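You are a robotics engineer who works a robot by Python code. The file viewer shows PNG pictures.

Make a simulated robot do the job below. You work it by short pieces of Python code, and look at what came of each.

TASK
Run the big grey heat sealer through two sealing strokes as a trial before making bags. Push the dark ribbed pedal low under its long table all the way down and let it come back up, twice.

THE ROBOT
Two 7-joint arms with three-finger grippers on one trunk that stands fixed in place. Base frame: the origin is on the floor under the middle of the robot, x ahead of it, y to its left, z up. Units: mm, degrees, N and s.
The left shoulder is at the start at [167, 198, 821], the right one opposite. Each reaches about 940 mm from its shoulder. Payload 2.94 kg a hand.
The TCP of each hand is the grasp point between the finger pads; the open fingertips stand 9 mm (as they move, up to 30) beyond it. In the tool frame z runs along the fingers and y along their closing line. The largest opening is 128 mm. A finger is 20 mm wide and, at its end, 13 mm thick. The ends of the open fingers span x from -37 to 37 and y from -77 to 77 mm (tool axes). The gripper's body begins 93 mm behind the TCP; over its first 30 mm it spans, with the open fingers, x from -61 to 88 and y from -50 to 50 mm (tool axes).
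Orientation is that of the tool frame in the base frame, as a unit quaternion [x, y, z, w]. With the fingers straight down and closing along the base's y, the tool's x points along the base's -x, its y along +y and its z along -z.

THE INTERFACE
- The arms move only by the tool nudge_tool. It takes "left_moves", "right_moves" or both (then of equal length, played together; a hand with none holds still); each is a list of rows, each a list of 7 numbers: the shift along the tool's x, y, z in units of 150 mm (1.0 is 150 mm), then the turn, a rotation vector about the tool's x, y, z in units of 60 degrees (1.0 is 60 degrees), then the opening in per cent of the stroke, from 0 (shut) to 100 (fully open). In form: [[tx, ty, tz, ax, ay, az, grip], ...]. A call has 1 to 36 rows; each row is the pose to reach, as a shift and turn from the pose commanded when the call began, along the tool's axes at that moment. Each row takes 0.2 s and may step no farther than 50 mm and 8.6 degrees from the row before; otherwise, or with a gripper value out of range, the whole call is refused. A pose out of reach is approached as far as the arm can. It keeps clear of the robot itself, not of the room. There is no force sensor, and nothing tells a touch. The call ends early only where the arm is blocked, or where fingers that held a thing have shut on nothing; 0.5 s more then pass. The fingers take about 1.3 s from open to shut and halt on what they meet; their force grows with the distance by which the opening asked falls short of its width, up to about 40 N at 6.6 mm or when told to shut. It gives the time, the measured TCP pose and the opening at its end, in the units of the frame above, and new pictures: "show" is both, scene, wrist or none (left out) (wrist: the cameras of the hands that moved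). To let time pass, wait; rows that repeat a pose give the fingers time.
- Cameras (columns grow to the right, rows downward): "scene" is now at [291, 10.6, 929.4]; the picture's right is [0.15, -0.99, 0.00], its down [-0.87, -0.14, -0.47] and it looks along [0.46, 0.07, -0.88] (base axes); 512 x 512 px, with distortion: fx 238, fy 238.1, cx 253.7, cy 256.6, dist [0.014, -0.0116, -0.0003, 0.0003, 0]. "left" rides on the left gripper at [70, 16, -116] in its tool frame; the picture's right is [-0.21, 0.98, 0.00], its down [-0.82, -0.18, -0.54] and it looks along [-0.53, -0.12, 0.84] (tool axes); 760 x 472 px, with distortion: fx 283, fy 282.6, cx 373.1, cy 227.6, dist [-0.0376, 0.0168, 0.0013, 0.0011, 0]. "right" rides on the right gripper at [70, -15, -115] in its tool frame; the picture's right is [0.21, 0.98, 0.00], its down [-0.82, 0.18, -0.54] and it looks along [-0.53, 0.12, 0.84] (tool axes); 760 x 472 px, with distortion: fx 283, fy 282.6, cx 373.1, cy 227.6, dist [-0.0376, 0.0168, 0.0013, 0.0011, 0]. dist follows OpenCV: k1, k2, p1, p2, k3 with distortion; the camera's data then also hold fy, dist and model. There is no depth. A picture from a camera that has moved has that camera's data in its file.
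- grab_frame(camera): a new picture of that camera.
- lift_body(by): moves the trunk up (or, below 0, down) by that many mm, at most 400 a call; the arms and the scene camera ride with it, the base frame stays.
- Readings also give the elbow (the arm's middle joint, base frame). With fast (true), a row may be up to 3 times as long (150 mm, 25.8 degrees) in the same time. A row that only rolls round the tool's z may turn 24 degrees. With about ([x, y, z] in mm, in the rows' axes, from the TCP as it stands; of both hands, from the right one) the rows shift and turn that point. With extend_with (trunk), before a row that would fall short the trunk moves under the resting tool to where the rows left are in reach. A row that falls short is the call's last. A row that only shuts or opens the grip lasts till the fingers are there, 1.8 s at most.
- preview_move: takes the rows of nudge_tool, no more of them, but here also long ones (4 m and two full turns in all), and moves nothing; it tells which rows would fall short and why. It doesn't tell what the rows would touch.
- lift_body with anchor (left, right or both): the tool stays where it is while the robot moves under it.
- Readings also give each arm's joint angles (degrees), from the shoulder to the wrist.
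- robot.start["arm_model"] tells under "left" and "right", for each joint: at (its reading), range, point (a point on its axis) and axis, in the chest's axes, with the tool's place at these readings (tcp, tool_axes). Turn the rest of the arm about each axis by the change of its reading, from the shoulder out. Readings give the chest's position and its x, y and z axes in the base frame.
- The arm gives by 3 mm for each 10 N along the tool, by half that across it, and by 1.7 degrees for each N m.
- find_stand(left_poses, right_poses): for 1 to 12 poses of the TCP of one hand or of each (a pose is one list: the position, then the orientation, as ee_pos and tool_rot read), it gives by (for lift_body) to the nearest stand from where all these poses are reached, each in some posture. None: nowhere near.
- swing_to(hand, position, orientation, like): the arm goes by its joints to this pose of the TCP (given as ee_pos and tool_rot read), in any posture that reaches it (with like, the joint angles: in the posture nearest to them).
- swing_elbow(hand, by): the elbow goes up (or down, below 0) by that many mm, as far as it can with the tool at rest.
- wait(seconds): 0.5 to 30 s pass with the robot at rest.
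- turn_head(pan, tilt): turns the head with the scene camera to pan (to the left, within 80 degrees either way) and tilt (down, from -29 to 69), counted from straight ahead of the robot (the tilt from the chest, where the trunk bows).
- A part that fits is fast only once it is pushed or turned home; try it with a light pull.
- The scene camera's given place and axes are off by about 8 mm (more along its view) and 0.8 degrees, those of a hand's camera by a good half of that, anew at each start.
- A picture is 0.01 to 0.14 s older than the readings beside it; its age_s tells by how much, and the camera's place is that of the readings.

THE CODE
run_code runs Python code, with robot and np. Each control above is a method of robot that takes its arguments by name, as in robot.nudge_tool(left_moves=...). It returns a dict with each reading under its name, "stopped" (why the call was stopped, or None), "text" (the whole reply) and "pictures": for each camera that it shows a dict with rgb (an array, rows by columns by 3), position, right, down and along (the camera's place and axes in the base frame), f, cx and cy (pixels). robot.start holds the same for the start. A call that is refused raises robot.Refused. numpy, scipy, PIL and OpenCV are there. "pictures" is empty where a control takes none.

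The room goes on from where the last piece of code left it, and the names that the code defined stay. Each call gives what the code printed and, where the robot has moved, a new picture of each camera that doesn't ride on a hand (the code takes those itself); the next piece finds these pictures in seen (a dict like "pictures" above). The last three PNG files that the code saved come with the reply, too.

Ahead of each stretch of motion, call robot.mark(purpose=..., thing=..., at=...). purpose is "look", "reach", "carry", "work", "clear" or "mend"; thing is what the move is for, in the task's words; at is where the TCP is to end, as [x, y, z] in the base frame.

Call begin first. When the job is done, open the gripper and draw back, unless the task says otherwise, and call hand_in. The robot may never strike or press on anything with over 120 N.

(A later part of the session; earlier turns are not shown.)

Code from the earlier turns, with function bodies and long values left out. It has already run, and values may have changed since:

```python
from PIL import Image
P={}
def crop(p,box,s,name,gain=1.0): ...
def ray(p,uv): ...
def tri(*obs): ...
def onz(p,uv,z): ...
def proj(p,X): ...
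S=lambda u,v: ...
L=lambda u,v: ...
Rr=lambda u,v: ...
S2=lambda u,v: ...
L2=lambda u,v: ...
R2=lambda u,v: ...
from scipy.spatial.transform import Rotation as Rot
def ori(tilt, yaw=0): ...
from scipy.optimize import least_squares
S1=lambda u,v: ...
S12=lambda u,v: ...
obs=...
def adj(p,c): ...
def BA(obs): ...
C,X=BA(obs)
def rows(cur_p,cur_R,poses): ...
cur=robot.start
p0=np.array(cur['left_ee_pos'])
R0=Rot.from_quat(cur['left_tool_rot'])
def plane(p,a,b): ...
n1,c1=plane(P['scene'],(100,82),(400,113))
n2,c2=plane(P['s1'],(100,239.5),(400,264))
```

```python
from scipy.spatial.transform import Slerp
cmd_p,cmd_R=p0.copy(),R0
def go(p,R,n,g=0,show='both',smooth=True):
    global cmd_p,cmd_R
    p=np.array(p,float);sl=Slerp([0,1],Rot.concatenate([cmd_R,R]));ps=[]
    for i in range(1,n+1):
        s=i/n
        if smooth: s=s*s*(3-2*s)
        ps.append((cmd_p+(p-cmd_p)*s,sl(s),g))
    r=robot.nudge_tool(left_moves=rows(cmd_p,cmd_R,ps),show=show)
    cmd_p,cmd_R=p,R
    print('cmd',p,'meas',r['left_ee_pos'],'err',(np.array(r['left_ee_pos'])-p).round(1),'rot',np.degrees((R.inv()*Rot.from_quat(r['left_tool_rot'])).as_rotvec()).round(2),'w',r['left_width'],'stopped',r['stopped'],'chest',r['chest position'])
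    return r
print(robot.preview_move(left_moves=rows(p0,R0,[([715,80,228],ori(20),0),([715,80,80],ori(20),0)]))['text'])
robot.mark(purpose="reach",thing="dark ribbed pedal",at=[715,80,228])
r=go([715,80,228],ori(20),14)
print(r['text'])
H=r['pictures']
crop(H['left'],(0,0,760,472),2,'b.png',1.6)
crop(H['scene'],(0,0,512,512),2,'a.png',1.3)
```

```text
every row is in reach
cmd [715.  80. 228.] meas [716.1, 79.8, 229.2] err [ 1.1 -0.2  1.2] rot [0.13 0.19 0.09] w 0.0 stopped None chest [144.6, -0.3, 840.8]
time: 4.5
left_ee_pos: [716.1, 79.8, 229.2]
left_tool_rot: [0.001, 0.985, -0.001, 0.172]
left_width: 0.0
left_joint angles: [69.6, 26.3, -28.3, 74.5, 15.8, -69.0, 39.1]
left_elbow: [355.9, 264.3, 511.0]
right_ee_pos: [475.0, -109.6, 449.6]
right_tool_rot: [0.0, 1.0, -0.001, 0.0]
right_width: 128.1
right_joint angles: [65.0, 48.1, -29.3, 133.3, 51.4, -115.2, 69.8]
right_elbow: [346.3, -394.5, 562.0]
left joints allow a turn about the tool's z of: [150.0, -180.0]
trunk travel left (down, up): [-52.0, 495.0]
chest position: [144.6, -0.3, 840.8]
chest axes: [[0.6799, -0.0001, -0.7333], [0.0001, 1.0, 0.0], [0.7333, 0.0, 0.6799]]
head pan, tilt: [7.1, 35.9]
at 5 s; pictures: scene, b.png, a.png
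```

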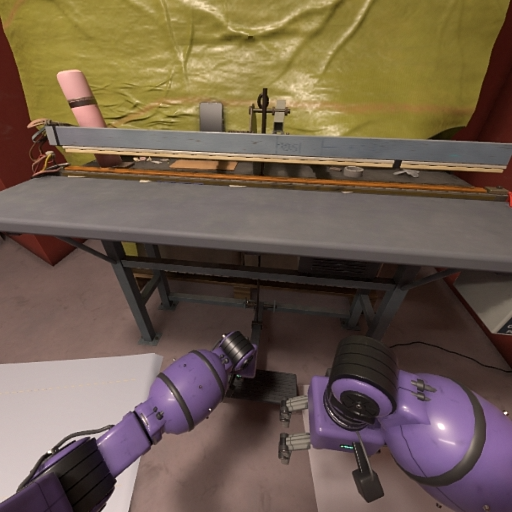

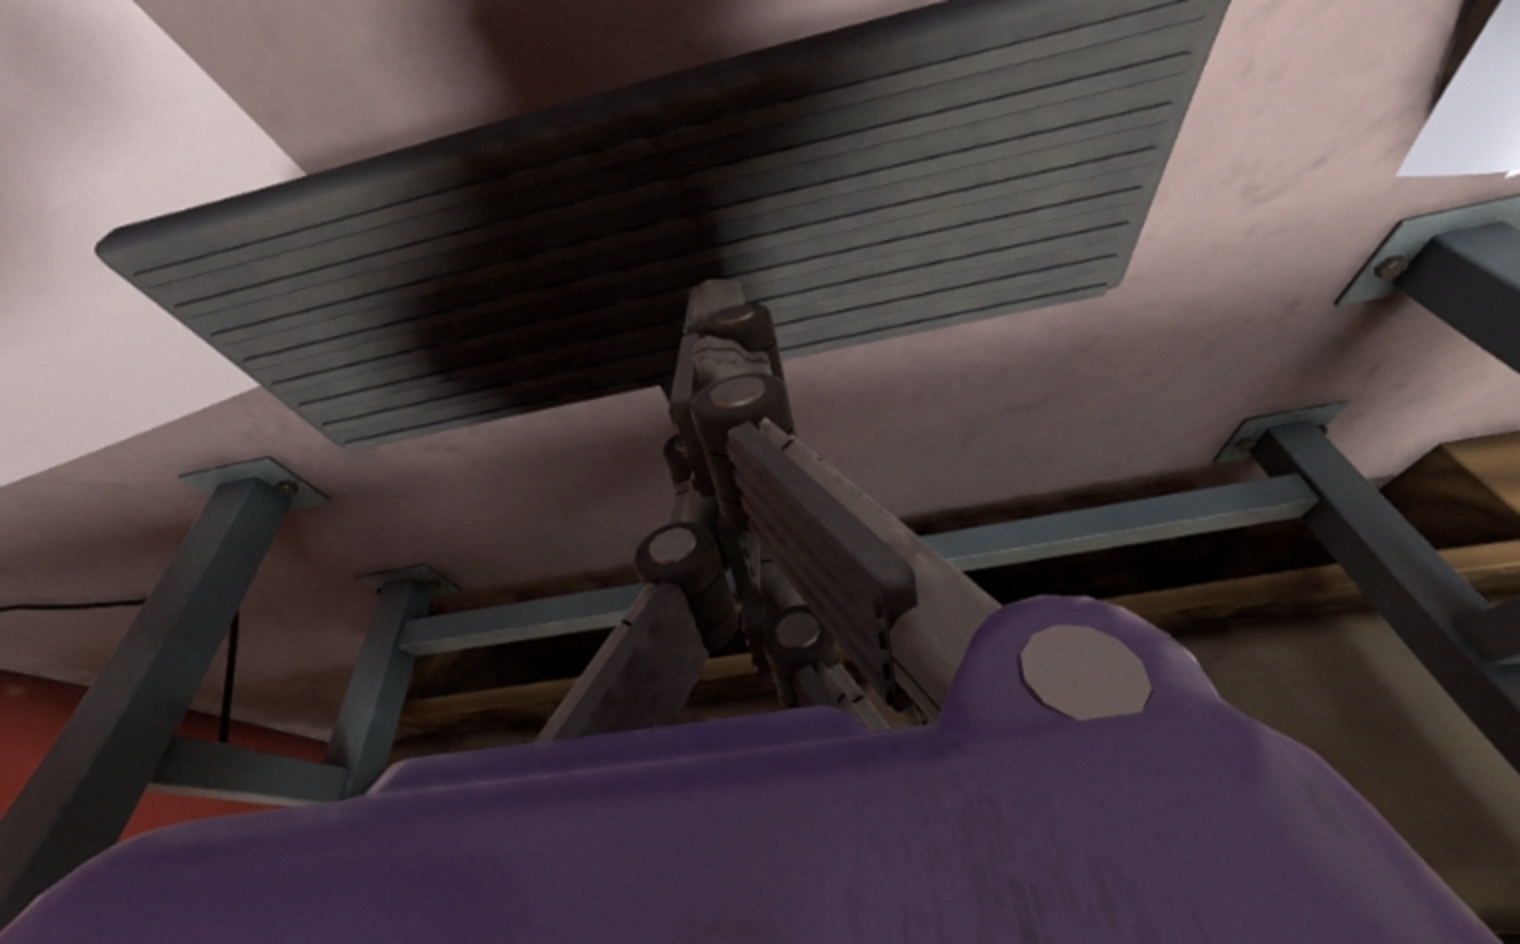

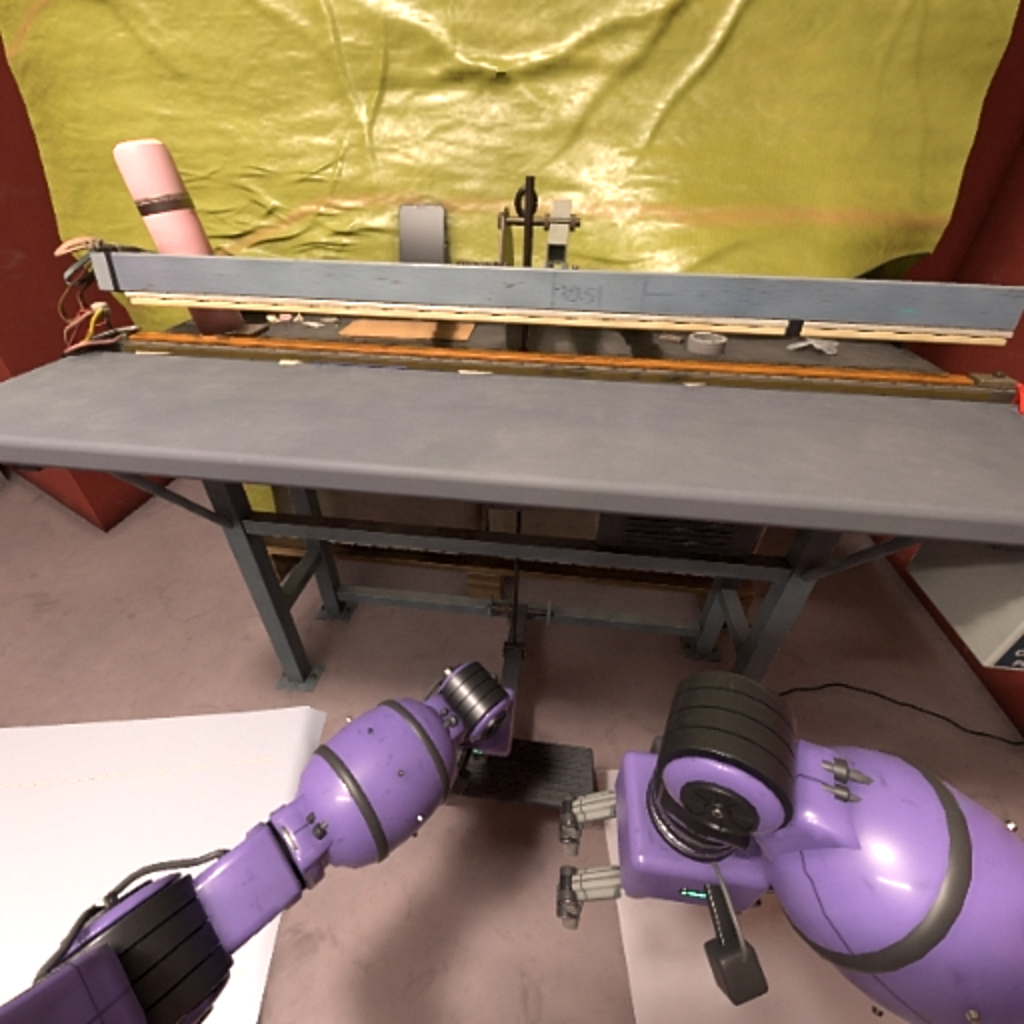

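```python
H['left']['cam']=1
HL=lambda u,v:(H['left'],(u/2-.5,v/2-.5))
obs['FL'].append(HL(1119,287));obs['FR'].append(HL(342,448))
obs['NR']=[Rr(163,105),HL(96,252)]
obs['fL2'].append(HL(1401,221))
obs['fLr']=[R2(482,498),HL(270,457)]
C,X=BA(obs)
pm=np.array(r['left_ee_pos']);Rm=Rot.from_quat(r['left_tool_rot'])
for tip in ([37,6,30],[37,6,25],[37,6,20]):
    T=pm+Rm.apply(tip);print(T.round(1),proj(adj(H['left'],C),T)*2)
crop(H['scene'],(150,70,400,220),4,'a.png',1.2)
```

```text
14.828445863327246 [[ 5.32  2.08 -4.14 -0.45  0.91 -0.68]
 [-0.89  0.56 -5.79 -0.06  0.    0.16]
 [ 2.08  0.31  8.53  0.17 -0.15  0.05]]
NL [658.3 212.6 152.2]
FL [752.8 211.3 156.6]
FR [ 753.6 -102.3  156.5]
lev [761.9  54.4 149.5]
clev [963.7  54.  139.9]
pR [1092.4  -14.6  115.1]
pL [1105.2  126.1  103.3]
paper [327.  316.8  55.8]
fL1 [884.4 584.2   4.7]
fL2 [887.2 496.6   3.9]
NR [ 658.2 -103.   154.2]
fLr [ 888.  -352.6    3.6]
[691.5  85.8 188.4] [[747.36868306 268.27538324]]
[689.8  85.8 193.1] [[747.45246884 273.43162947]]
[688.1  85.8 197.8] [[747.54147684 278.90343959]]
at 5 s; pictures: a.png
```

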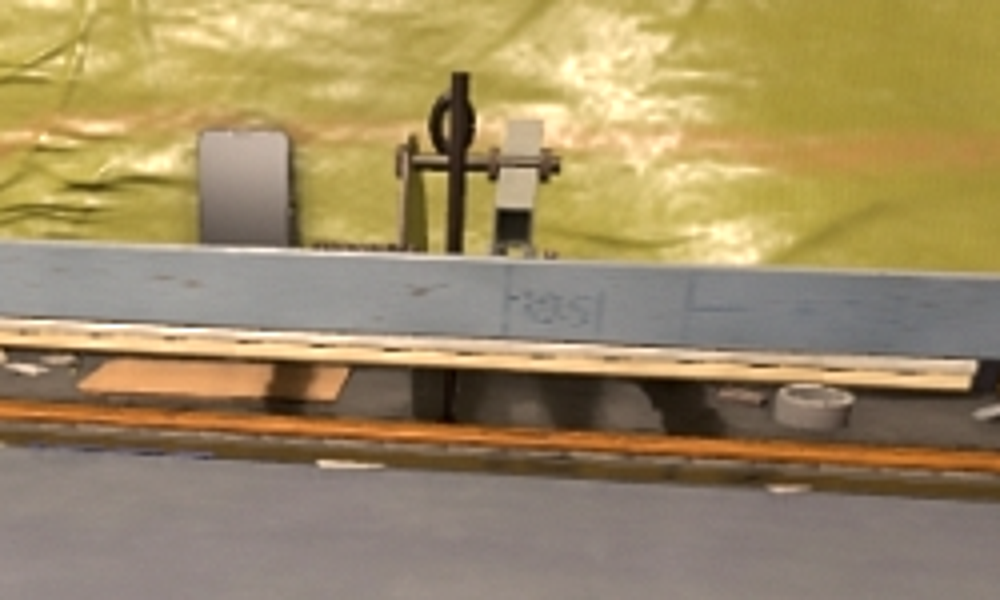

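```python
robot.mark(purpose="work",thing="dark ribbed pedal, first stroke down",at=[715,80,160])
r=go([715,80,160],ori(20),8)
A=r['pictures']
crop(A['left'],(0,0,760,472),2,'b.png',1.6)
crop(A['scene'],(150,70,400,220),4,'a.png',1.2)
A['right']=robot.grab_frame(camera='right')['pictures']['right']
crop(A['right'],(320,170,540,400),5,'c.png',2.0)
```

```text
cmd [715.  80. 160.] meas [714.6, 79.8, 173.2] err [-0.4 -0.2 13.2] rot [-0.03  1.94  0.47] w 0.0 stopped None chest [142.2, -0.2, 842.4]
at 9 s; pictures: scene, b.png, a.png, c.png
```

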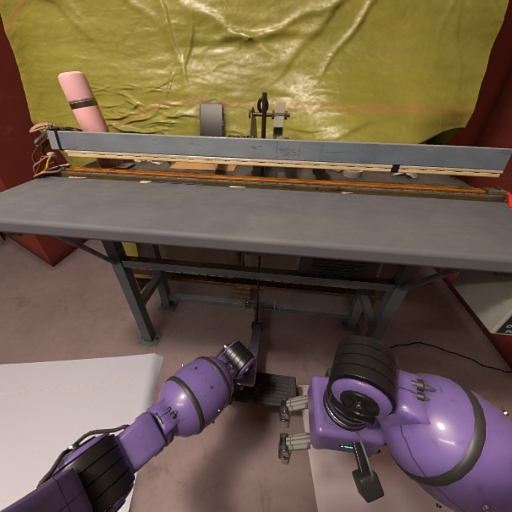

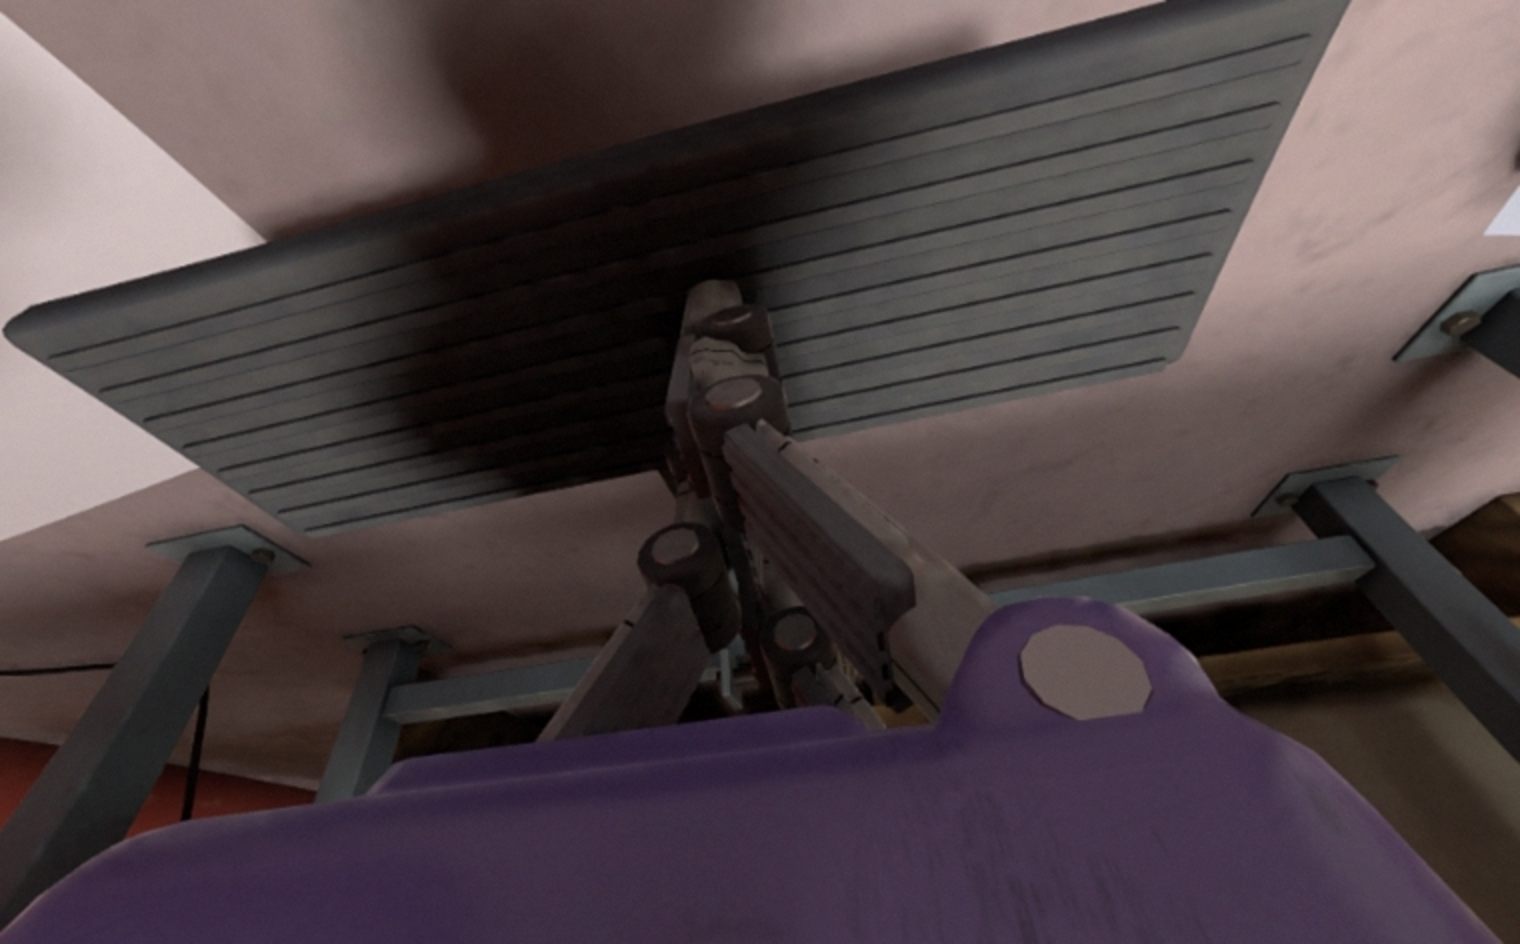

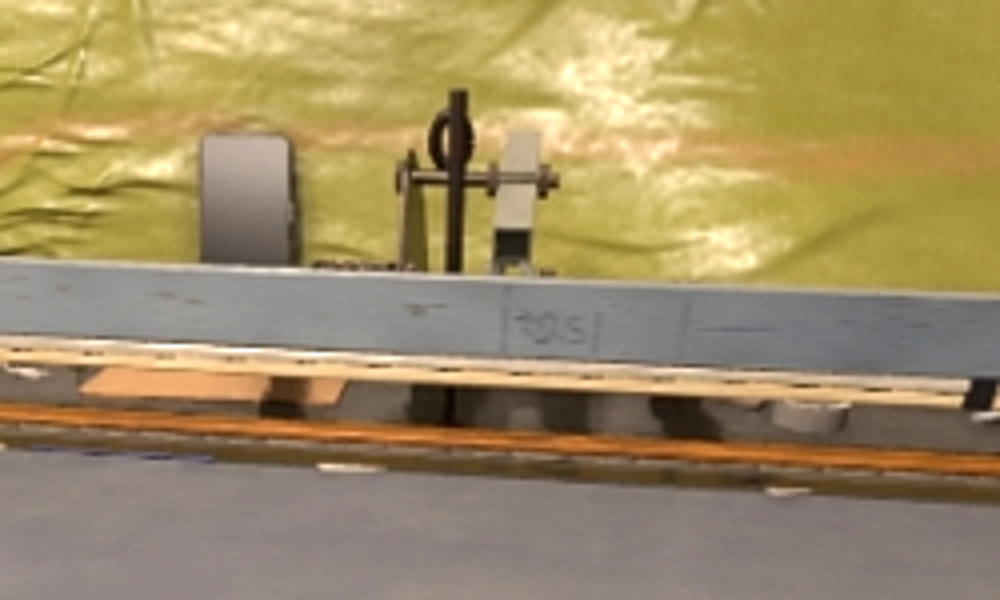

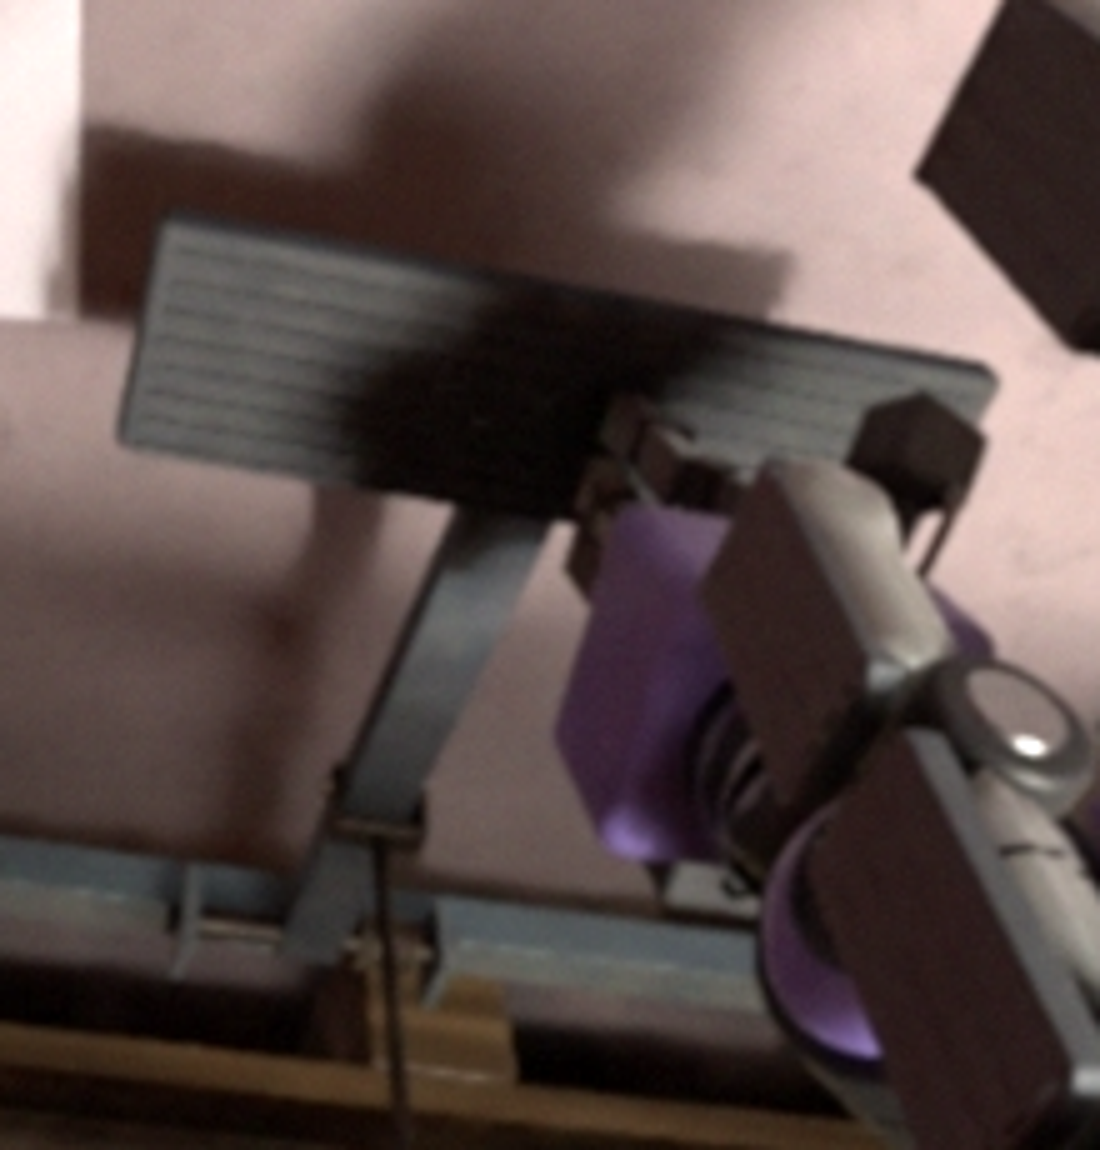

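```python
print(r['chest axes'])
robot.mark(purpose="work",thing="dark ribbed pedal, first stroke down",at=[714,80,115])
r=go([714,80,115],ori(20),6)
print(r['chest axes'],r['left_joint angles'])
B=r['pictures']
def views(B):
    crop(B['left'],(0,0,760,472),2,'b.png',1.6)
    crop(B['scene'],(150,70,400,220),4,'a.png',1.2)
    B['right']=robot.grab_frame(camera='right')['pictures']['right']
    crop(B['right'],(320,170,540,400),5,'c.png',2.0)
views(B)
```

```text
[[0.682, 0.0002, -0.7313], [0.0, 1.0, 0.0003], [0.7313, -0.0002, 0.682]]
cmd [714.  80. 115.] meas [712.6, 79.0, 130.0] err [-1.4 -1.  15. ] rot [-0.11  2.28  0.72] w 0.0 stopped None chest [142.0, -0.3, 842.4]
[[0.6822, 0.0003, -0.7311], [0.0, 1.0, 0.0004], [0.7311, -0.0002, 0.6822]] [74.1, 19.5, -29.2, 48.7, 15.7, -52.4, 34.5]
at 12 s; pictures: scene, b.png, a.png, c.png
```

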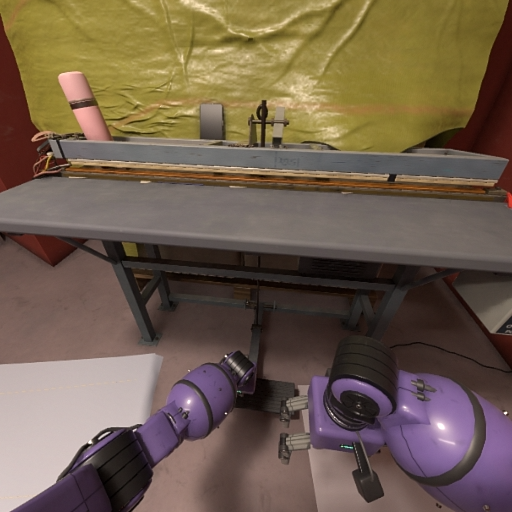

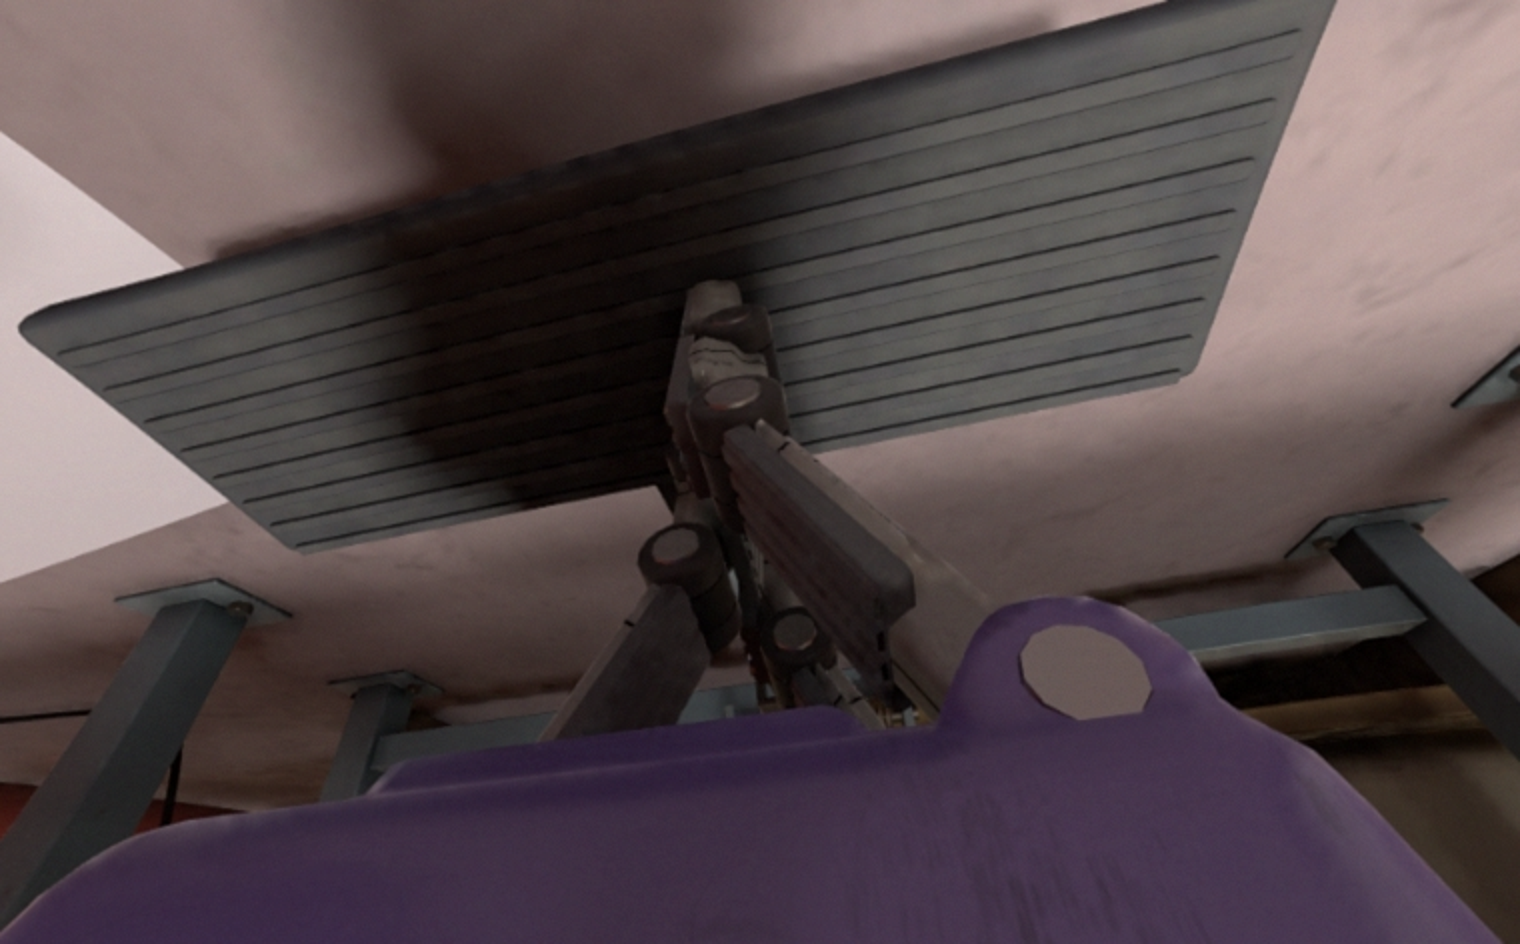

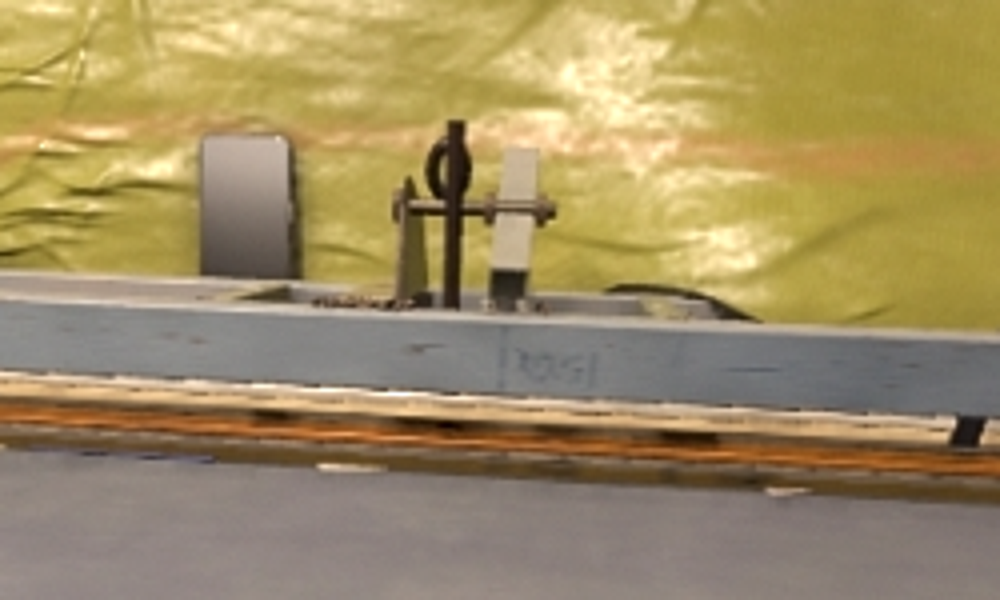

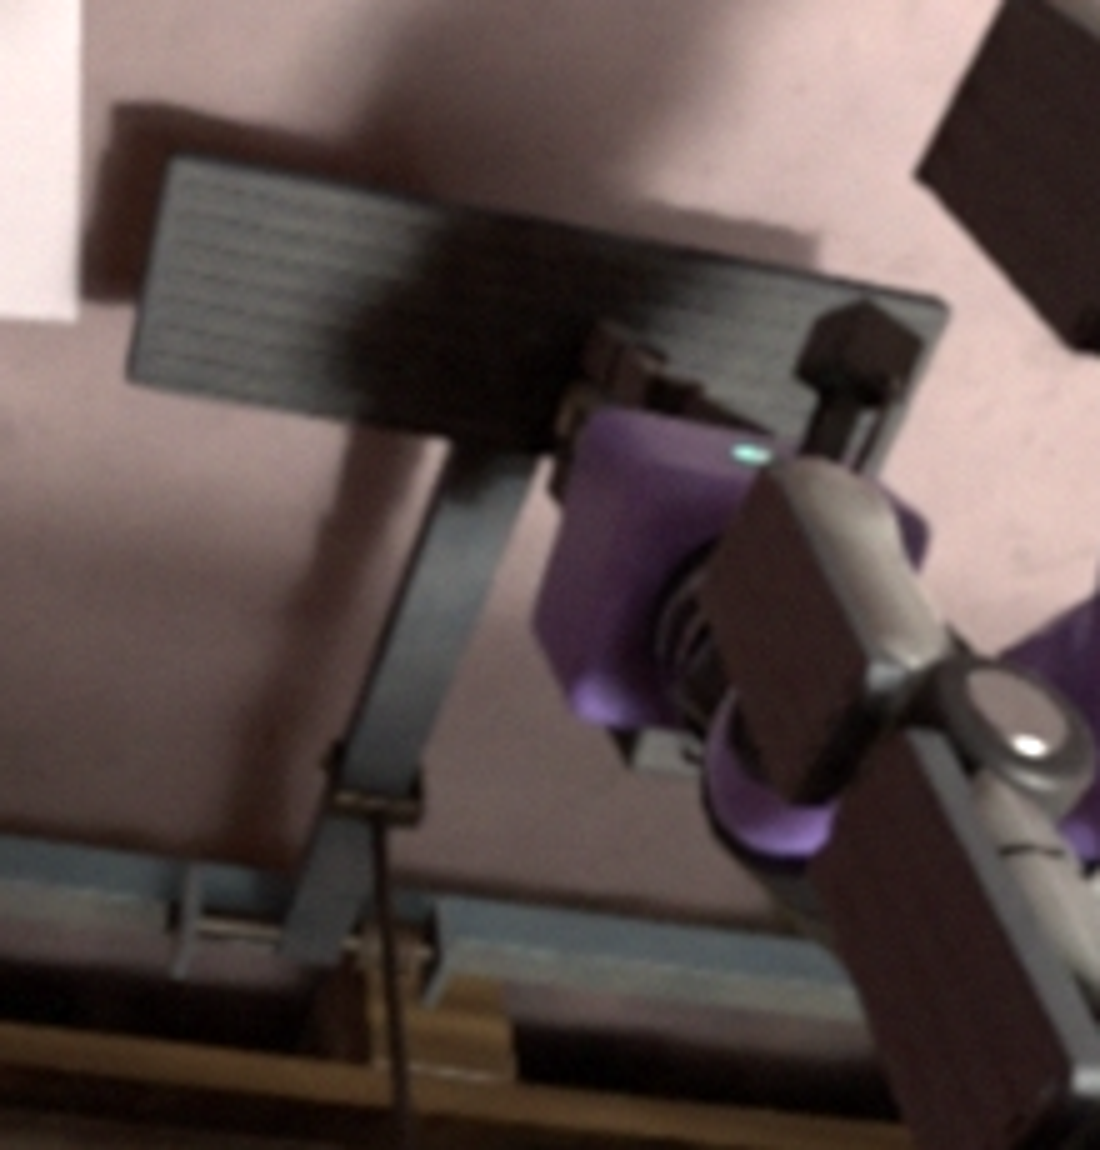

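```python
robot.mark(purpose="work",thing="dark ribbed pedal, first stroke down",at=[715,80,98])
r=go([715,80,98],ori(20),4)
print(r['chest axes'],r['left_joint angles'])
B2=r['pictures'];views(B2)
def strip(ps,name):
    ims=[np.array(Image.fromarray(p['rgb']).crop((220,135,320,195)).resize((600,360),Image.BICUBIC)) for p in ps]
    Image.fromarray(np.hstack(ims)).save(name)
strip([B['scene'],B2['scene']],'b.png')
```

```text
cmd [715.  80.  98.] meas [713.5, 79.9, 114.3] err [-1.5 -0.1 16.3] rot [-0.11  2.51  0.72] w 0.0 stopped None chest [141.8, -0.3, 842.4]
[[0.6824, 0.0003, -0.731], [0.0, 1.0, 0.0004], [0.731, -0.0002, 0.6824]] [76.0, 17.7, -29.2, 41.6, 16.1, -48.2, 33.1]
at 15 s; pictures: scene, a.png, c.png, b.png
```

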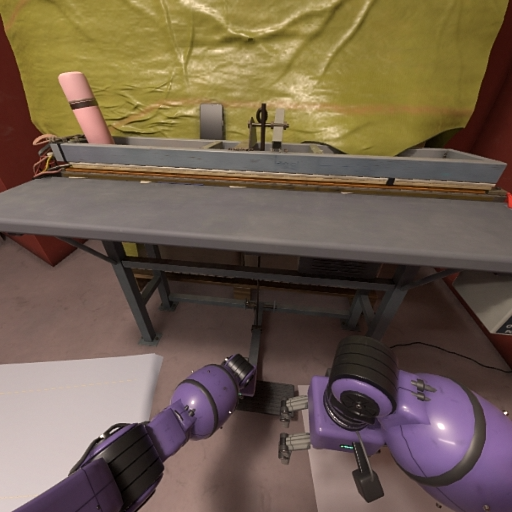

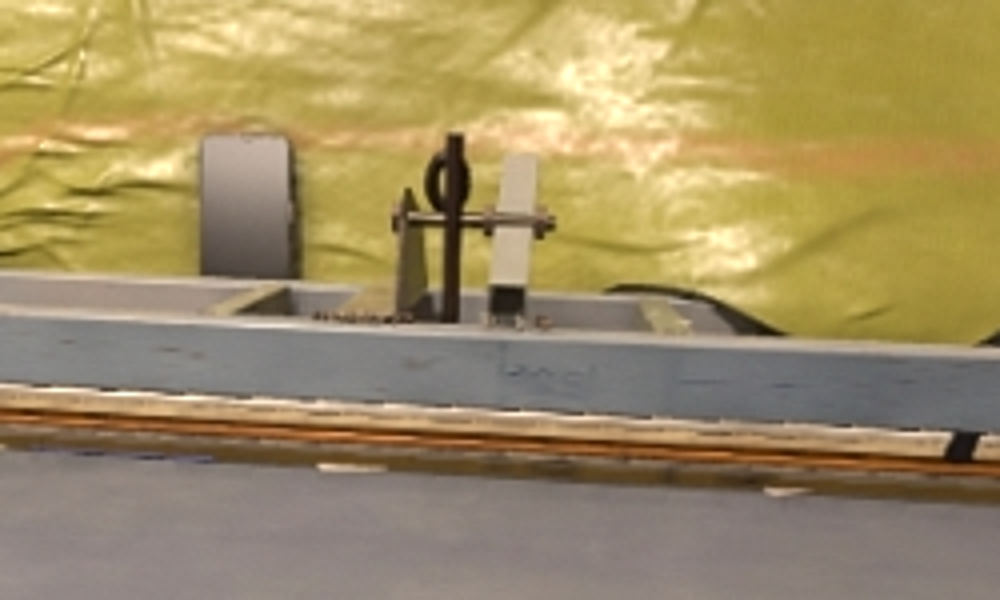

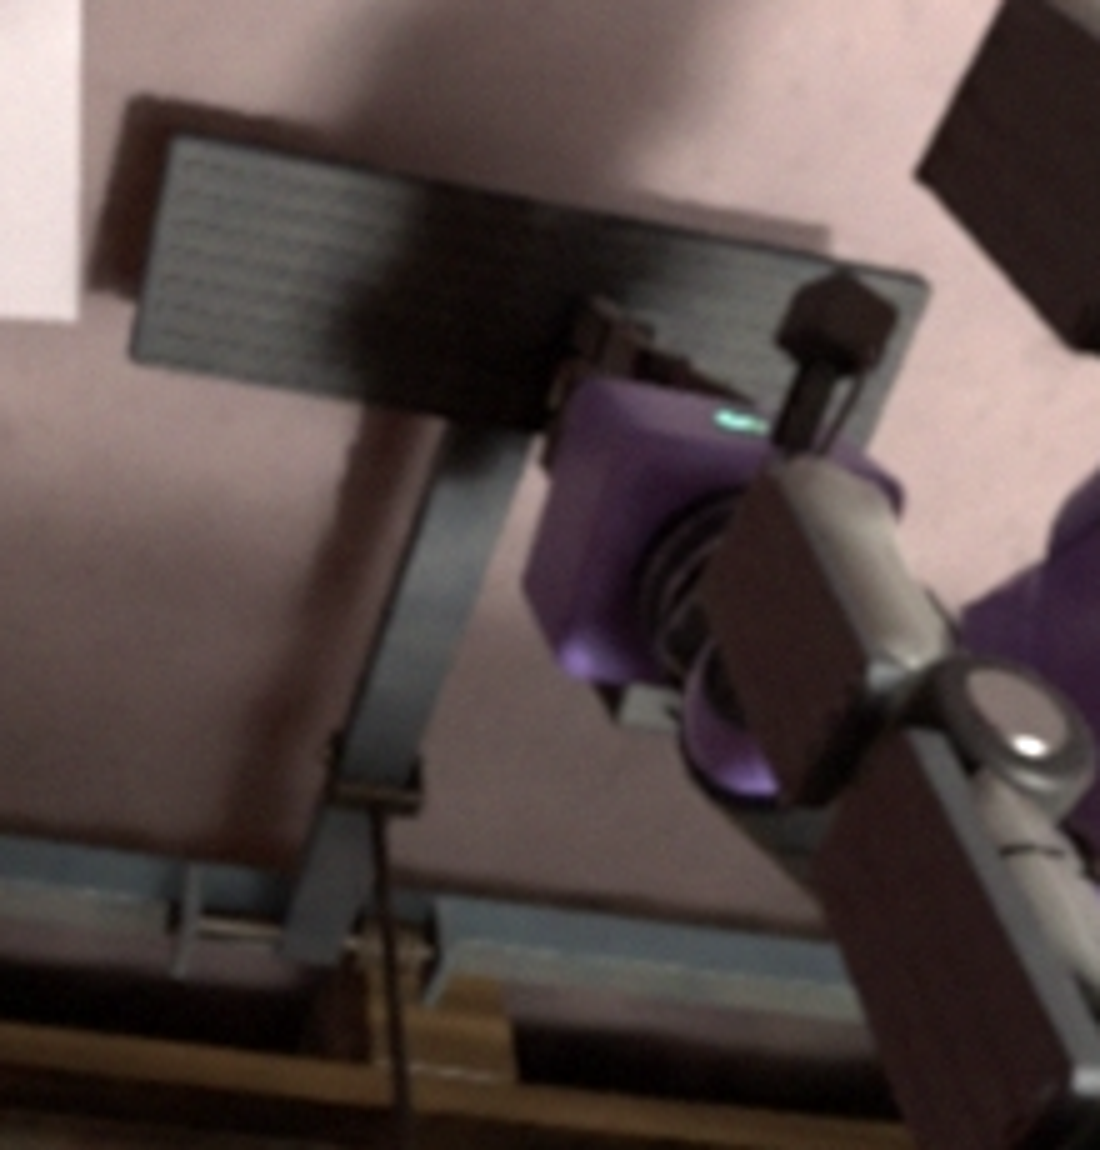

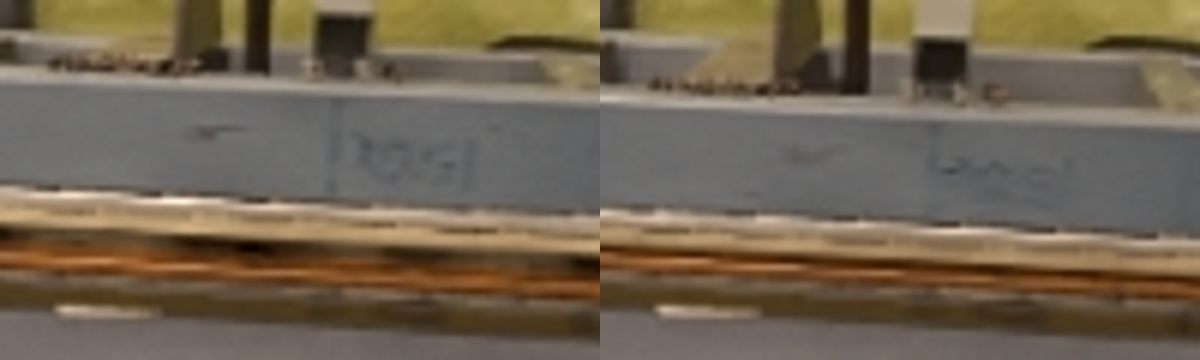

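```python
robot.mark(purpose="work",thing="dark ribbed pedal, first stroke down",at=[716,80,88])
r=go([716,80,88],ori(20),3)
print(r['chest axes'],r['left_joint angles'])
B3=r['pictures'];views(B3)
strip([B2['scene'],B3['scene']],'b.png')
```

```text
cmd [716.  80.  88.] meas [715.2, 81.2, 103.6] err [-0.8  1.2 15.6] rot [-0.09  2.86  0.83] w 0.0 stopped None chest [141.8, -0.3, 842.5]
[[0.6824, 0.0003, -0.731], [0.0, 1.0, 0.0004], [0.731, -0.0002, 0.6824]] [77.7, 16.4, -29.0, 36.1, 16.7, -45.2, 31.9]
at 18 s; pictures: scene, a.png, c.png, b.png
```

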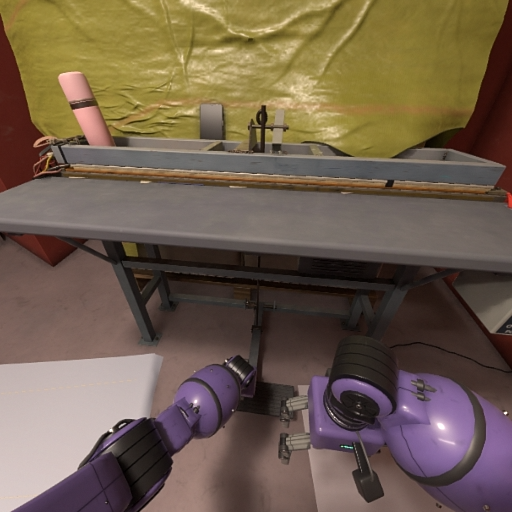

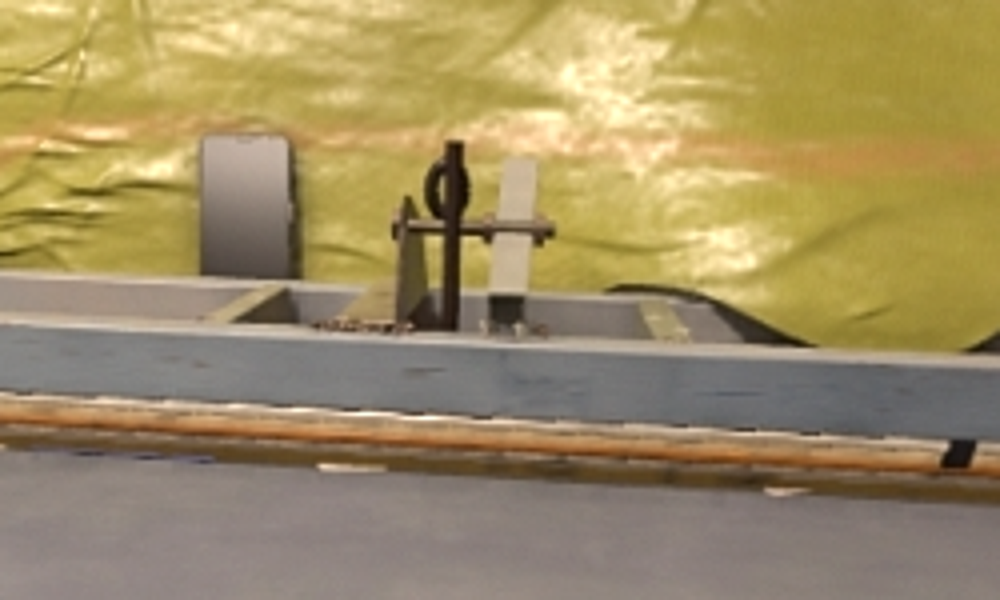

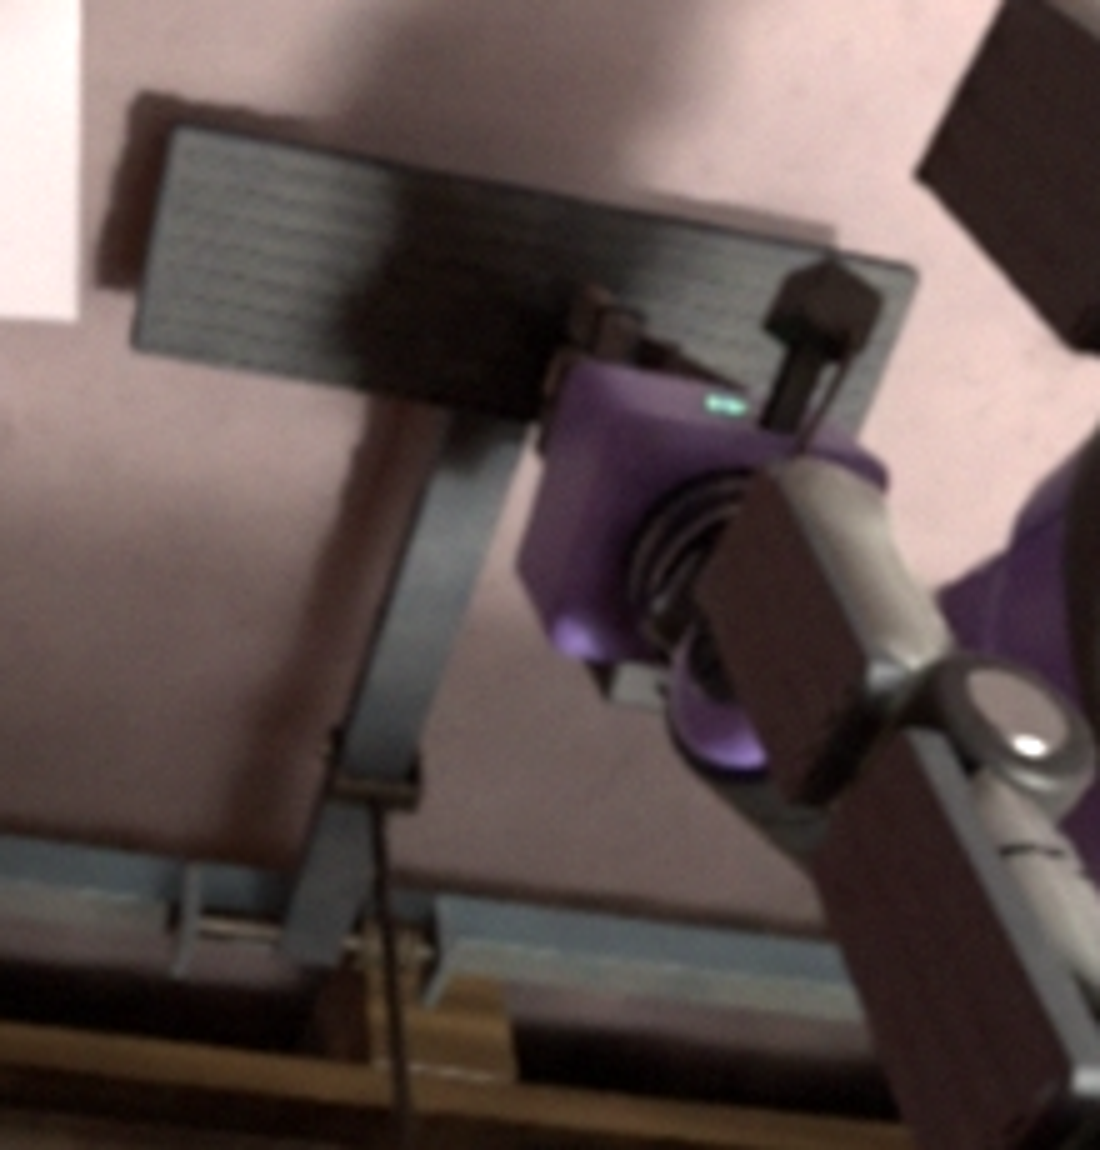

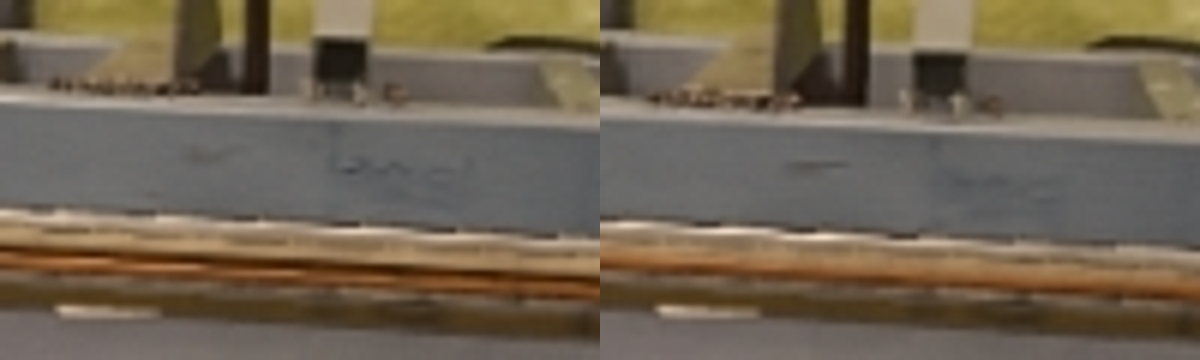

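```python
print(robot.preview_move(left_moves=rows(cmd_p,cmd_R,[([716.5,80,81],ori(20),0)]))['text'])
robot.mark(purpose="work",thing="dark ribbed pedal, first stroke down",at=[716.5,80,81])
r=go([716.5,80,81],ori(20),2)
print(r['chest axes'],r['left_joint angles'])
B4=r['pictures'];views(B4)
strip([B3['scene'],B4['scene']],'b.png')
```

```text
every row is in reach
cmd [716.5  80.   81. ] meas [715.4, 78.6, 115.8] err [-1.1 -1.4 34.8] rot [-0.44  6.56  1.47] w 0.0 stopped stopped in row 2 (left hand): the arm was blocked; the commanded pose is now the measured one chest [141.7, -0.6, 842.4]
[[0.6825, 0.0004, -0.7309], [0.0001, 1.0, 0.0007], [0.7309, -0.0005, 0.6825]] [79.5, 16.6, -28.1, 36.3, 19.6, -50.6, 28.6]
at 21 s; pictures: scene, a.png, c.png, b.png
```

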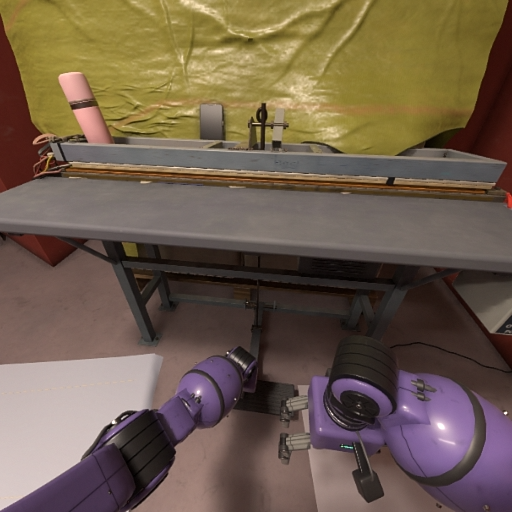

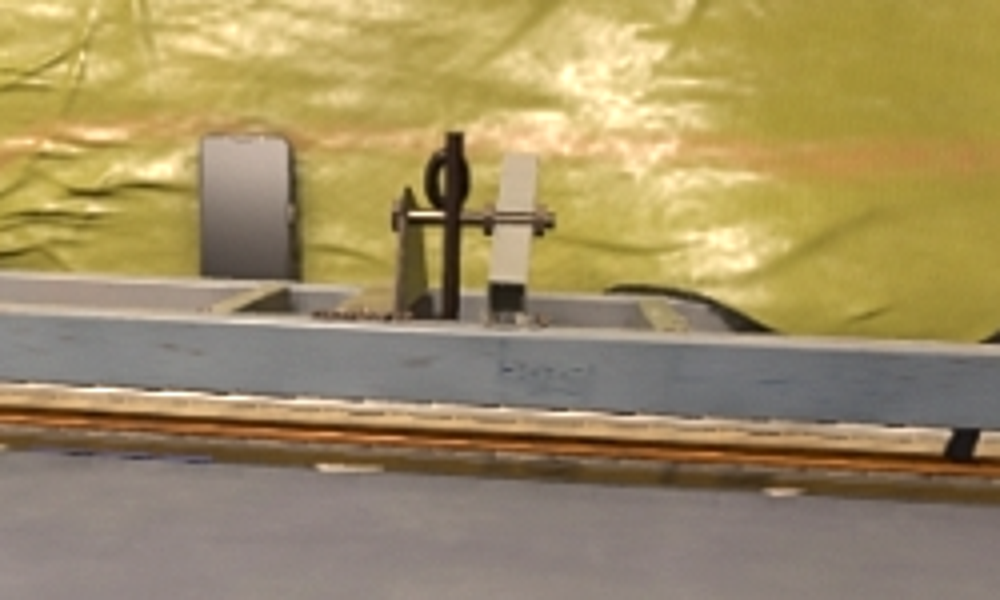

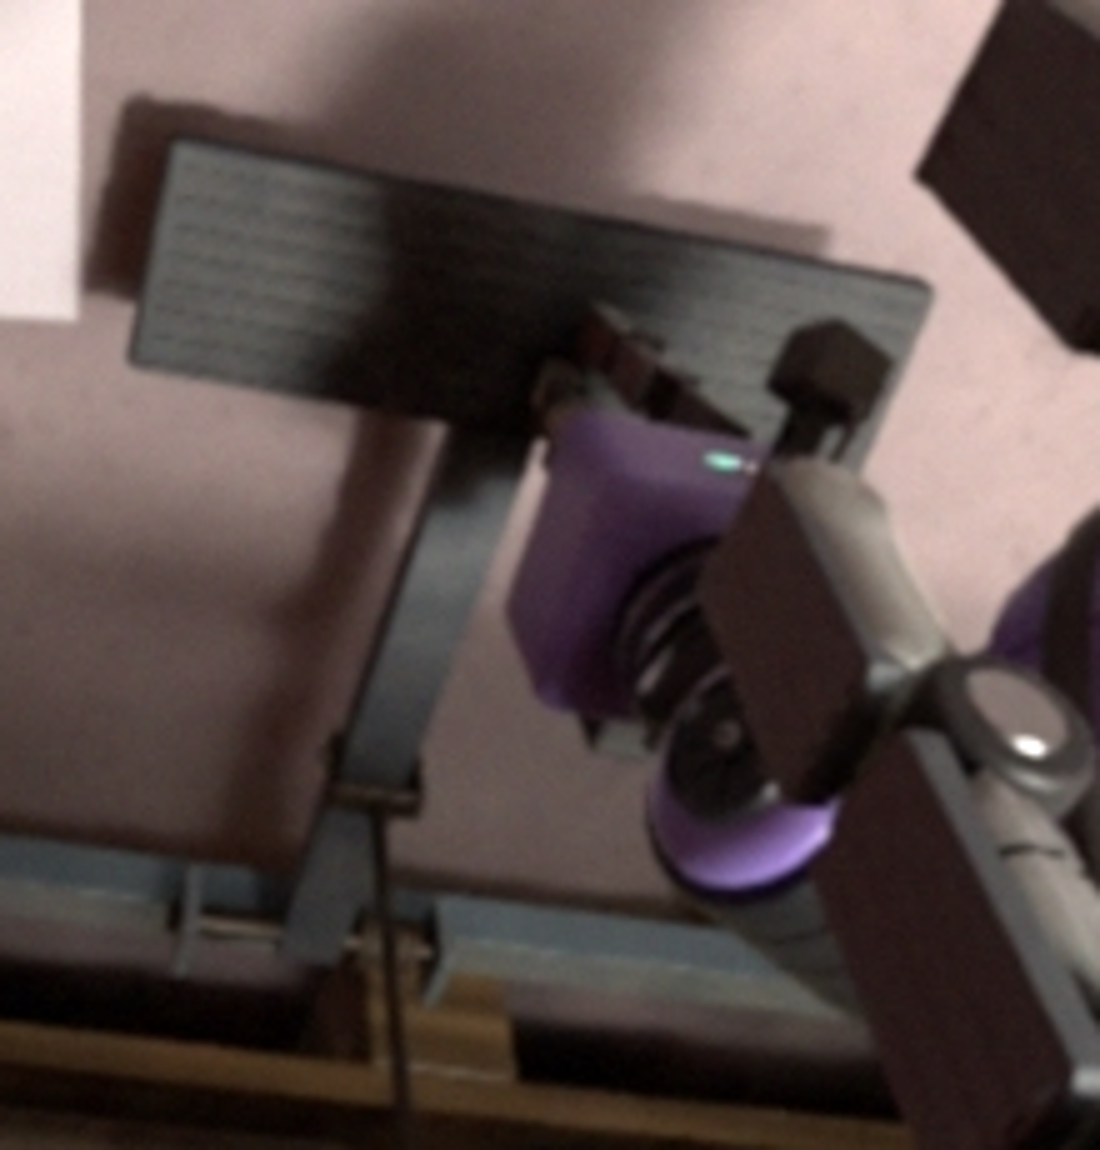

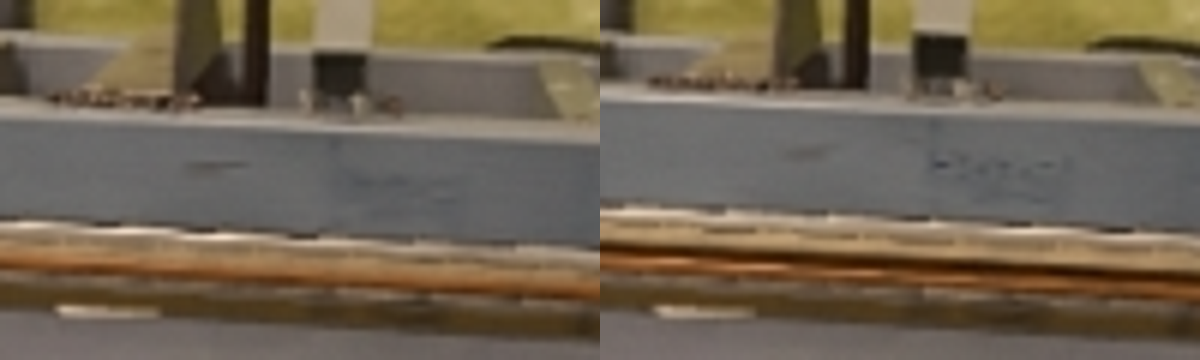

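```python
print(r['text'])
g=robot.grab_frame(camera='left');print(g['text'])
print(g['pictures']['left']['position'],B4['left']['position'],B3['left']['position'])
crop(g['pictures']['left'],(0,0,760,472),2,'b.png',1.6)
ims=[np.array(Image.fromarray(p['scene']['rgb']).crop(b).resize((600,400),Image.BICUBIC)) for b in [(30,130,120,190),(422,150,512,210)] for p in (B2,B3)]
Image.fromarray(np.vstack([np.hstack(ims[:2]),np.hstack(ims[2:])])).save('a.png')
```

```text
time: 21.4
left_ee_pos: [715.4, 78.6, 115.8]
left_tool_rot: [0.012, 0.993, 0.006, 0.117]
left_width: 0.0
left_joint angles: [79.5, 16.6, -28.1, 36.3, 19.6, -50.6, 28.6]
left_elbow: [398.1, 186.6, 525.3]
right_ee_pos: [476.1, -110.4, 450.7]
right_tool_rot: [0.0, 1.0, 0.0, 0.002]
right_width: 128.1
right_joint angles: [65.0, 48.1, -29.2, 133.3, 51.5, -115.2, 69.8]
right_elbow: [346.3, -394.5, 562.0]
left joints allow a turn about the tool's z of: [220.0, -160.0]
trunk travel left (down, up): [-52.0, 495.0]
chest position: [141.7, -0.6, 842.4]
chest axes: [[0.6825, 0.0004, -0.7309], [0.0001, 1.0, 0.0007], [0.7309, -0.0005, 0.6825]]
head pan, tilt: [7.1, 35.9]
stopped in row 2 (left hand): the arm was blocked; the commanded pose is now the measured one
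taken
[620.6  94.9 212.5] [620.6  94.9 212.5] [612.1  95.  193.7]
at 21 s; pictures: b.png, a.png
```

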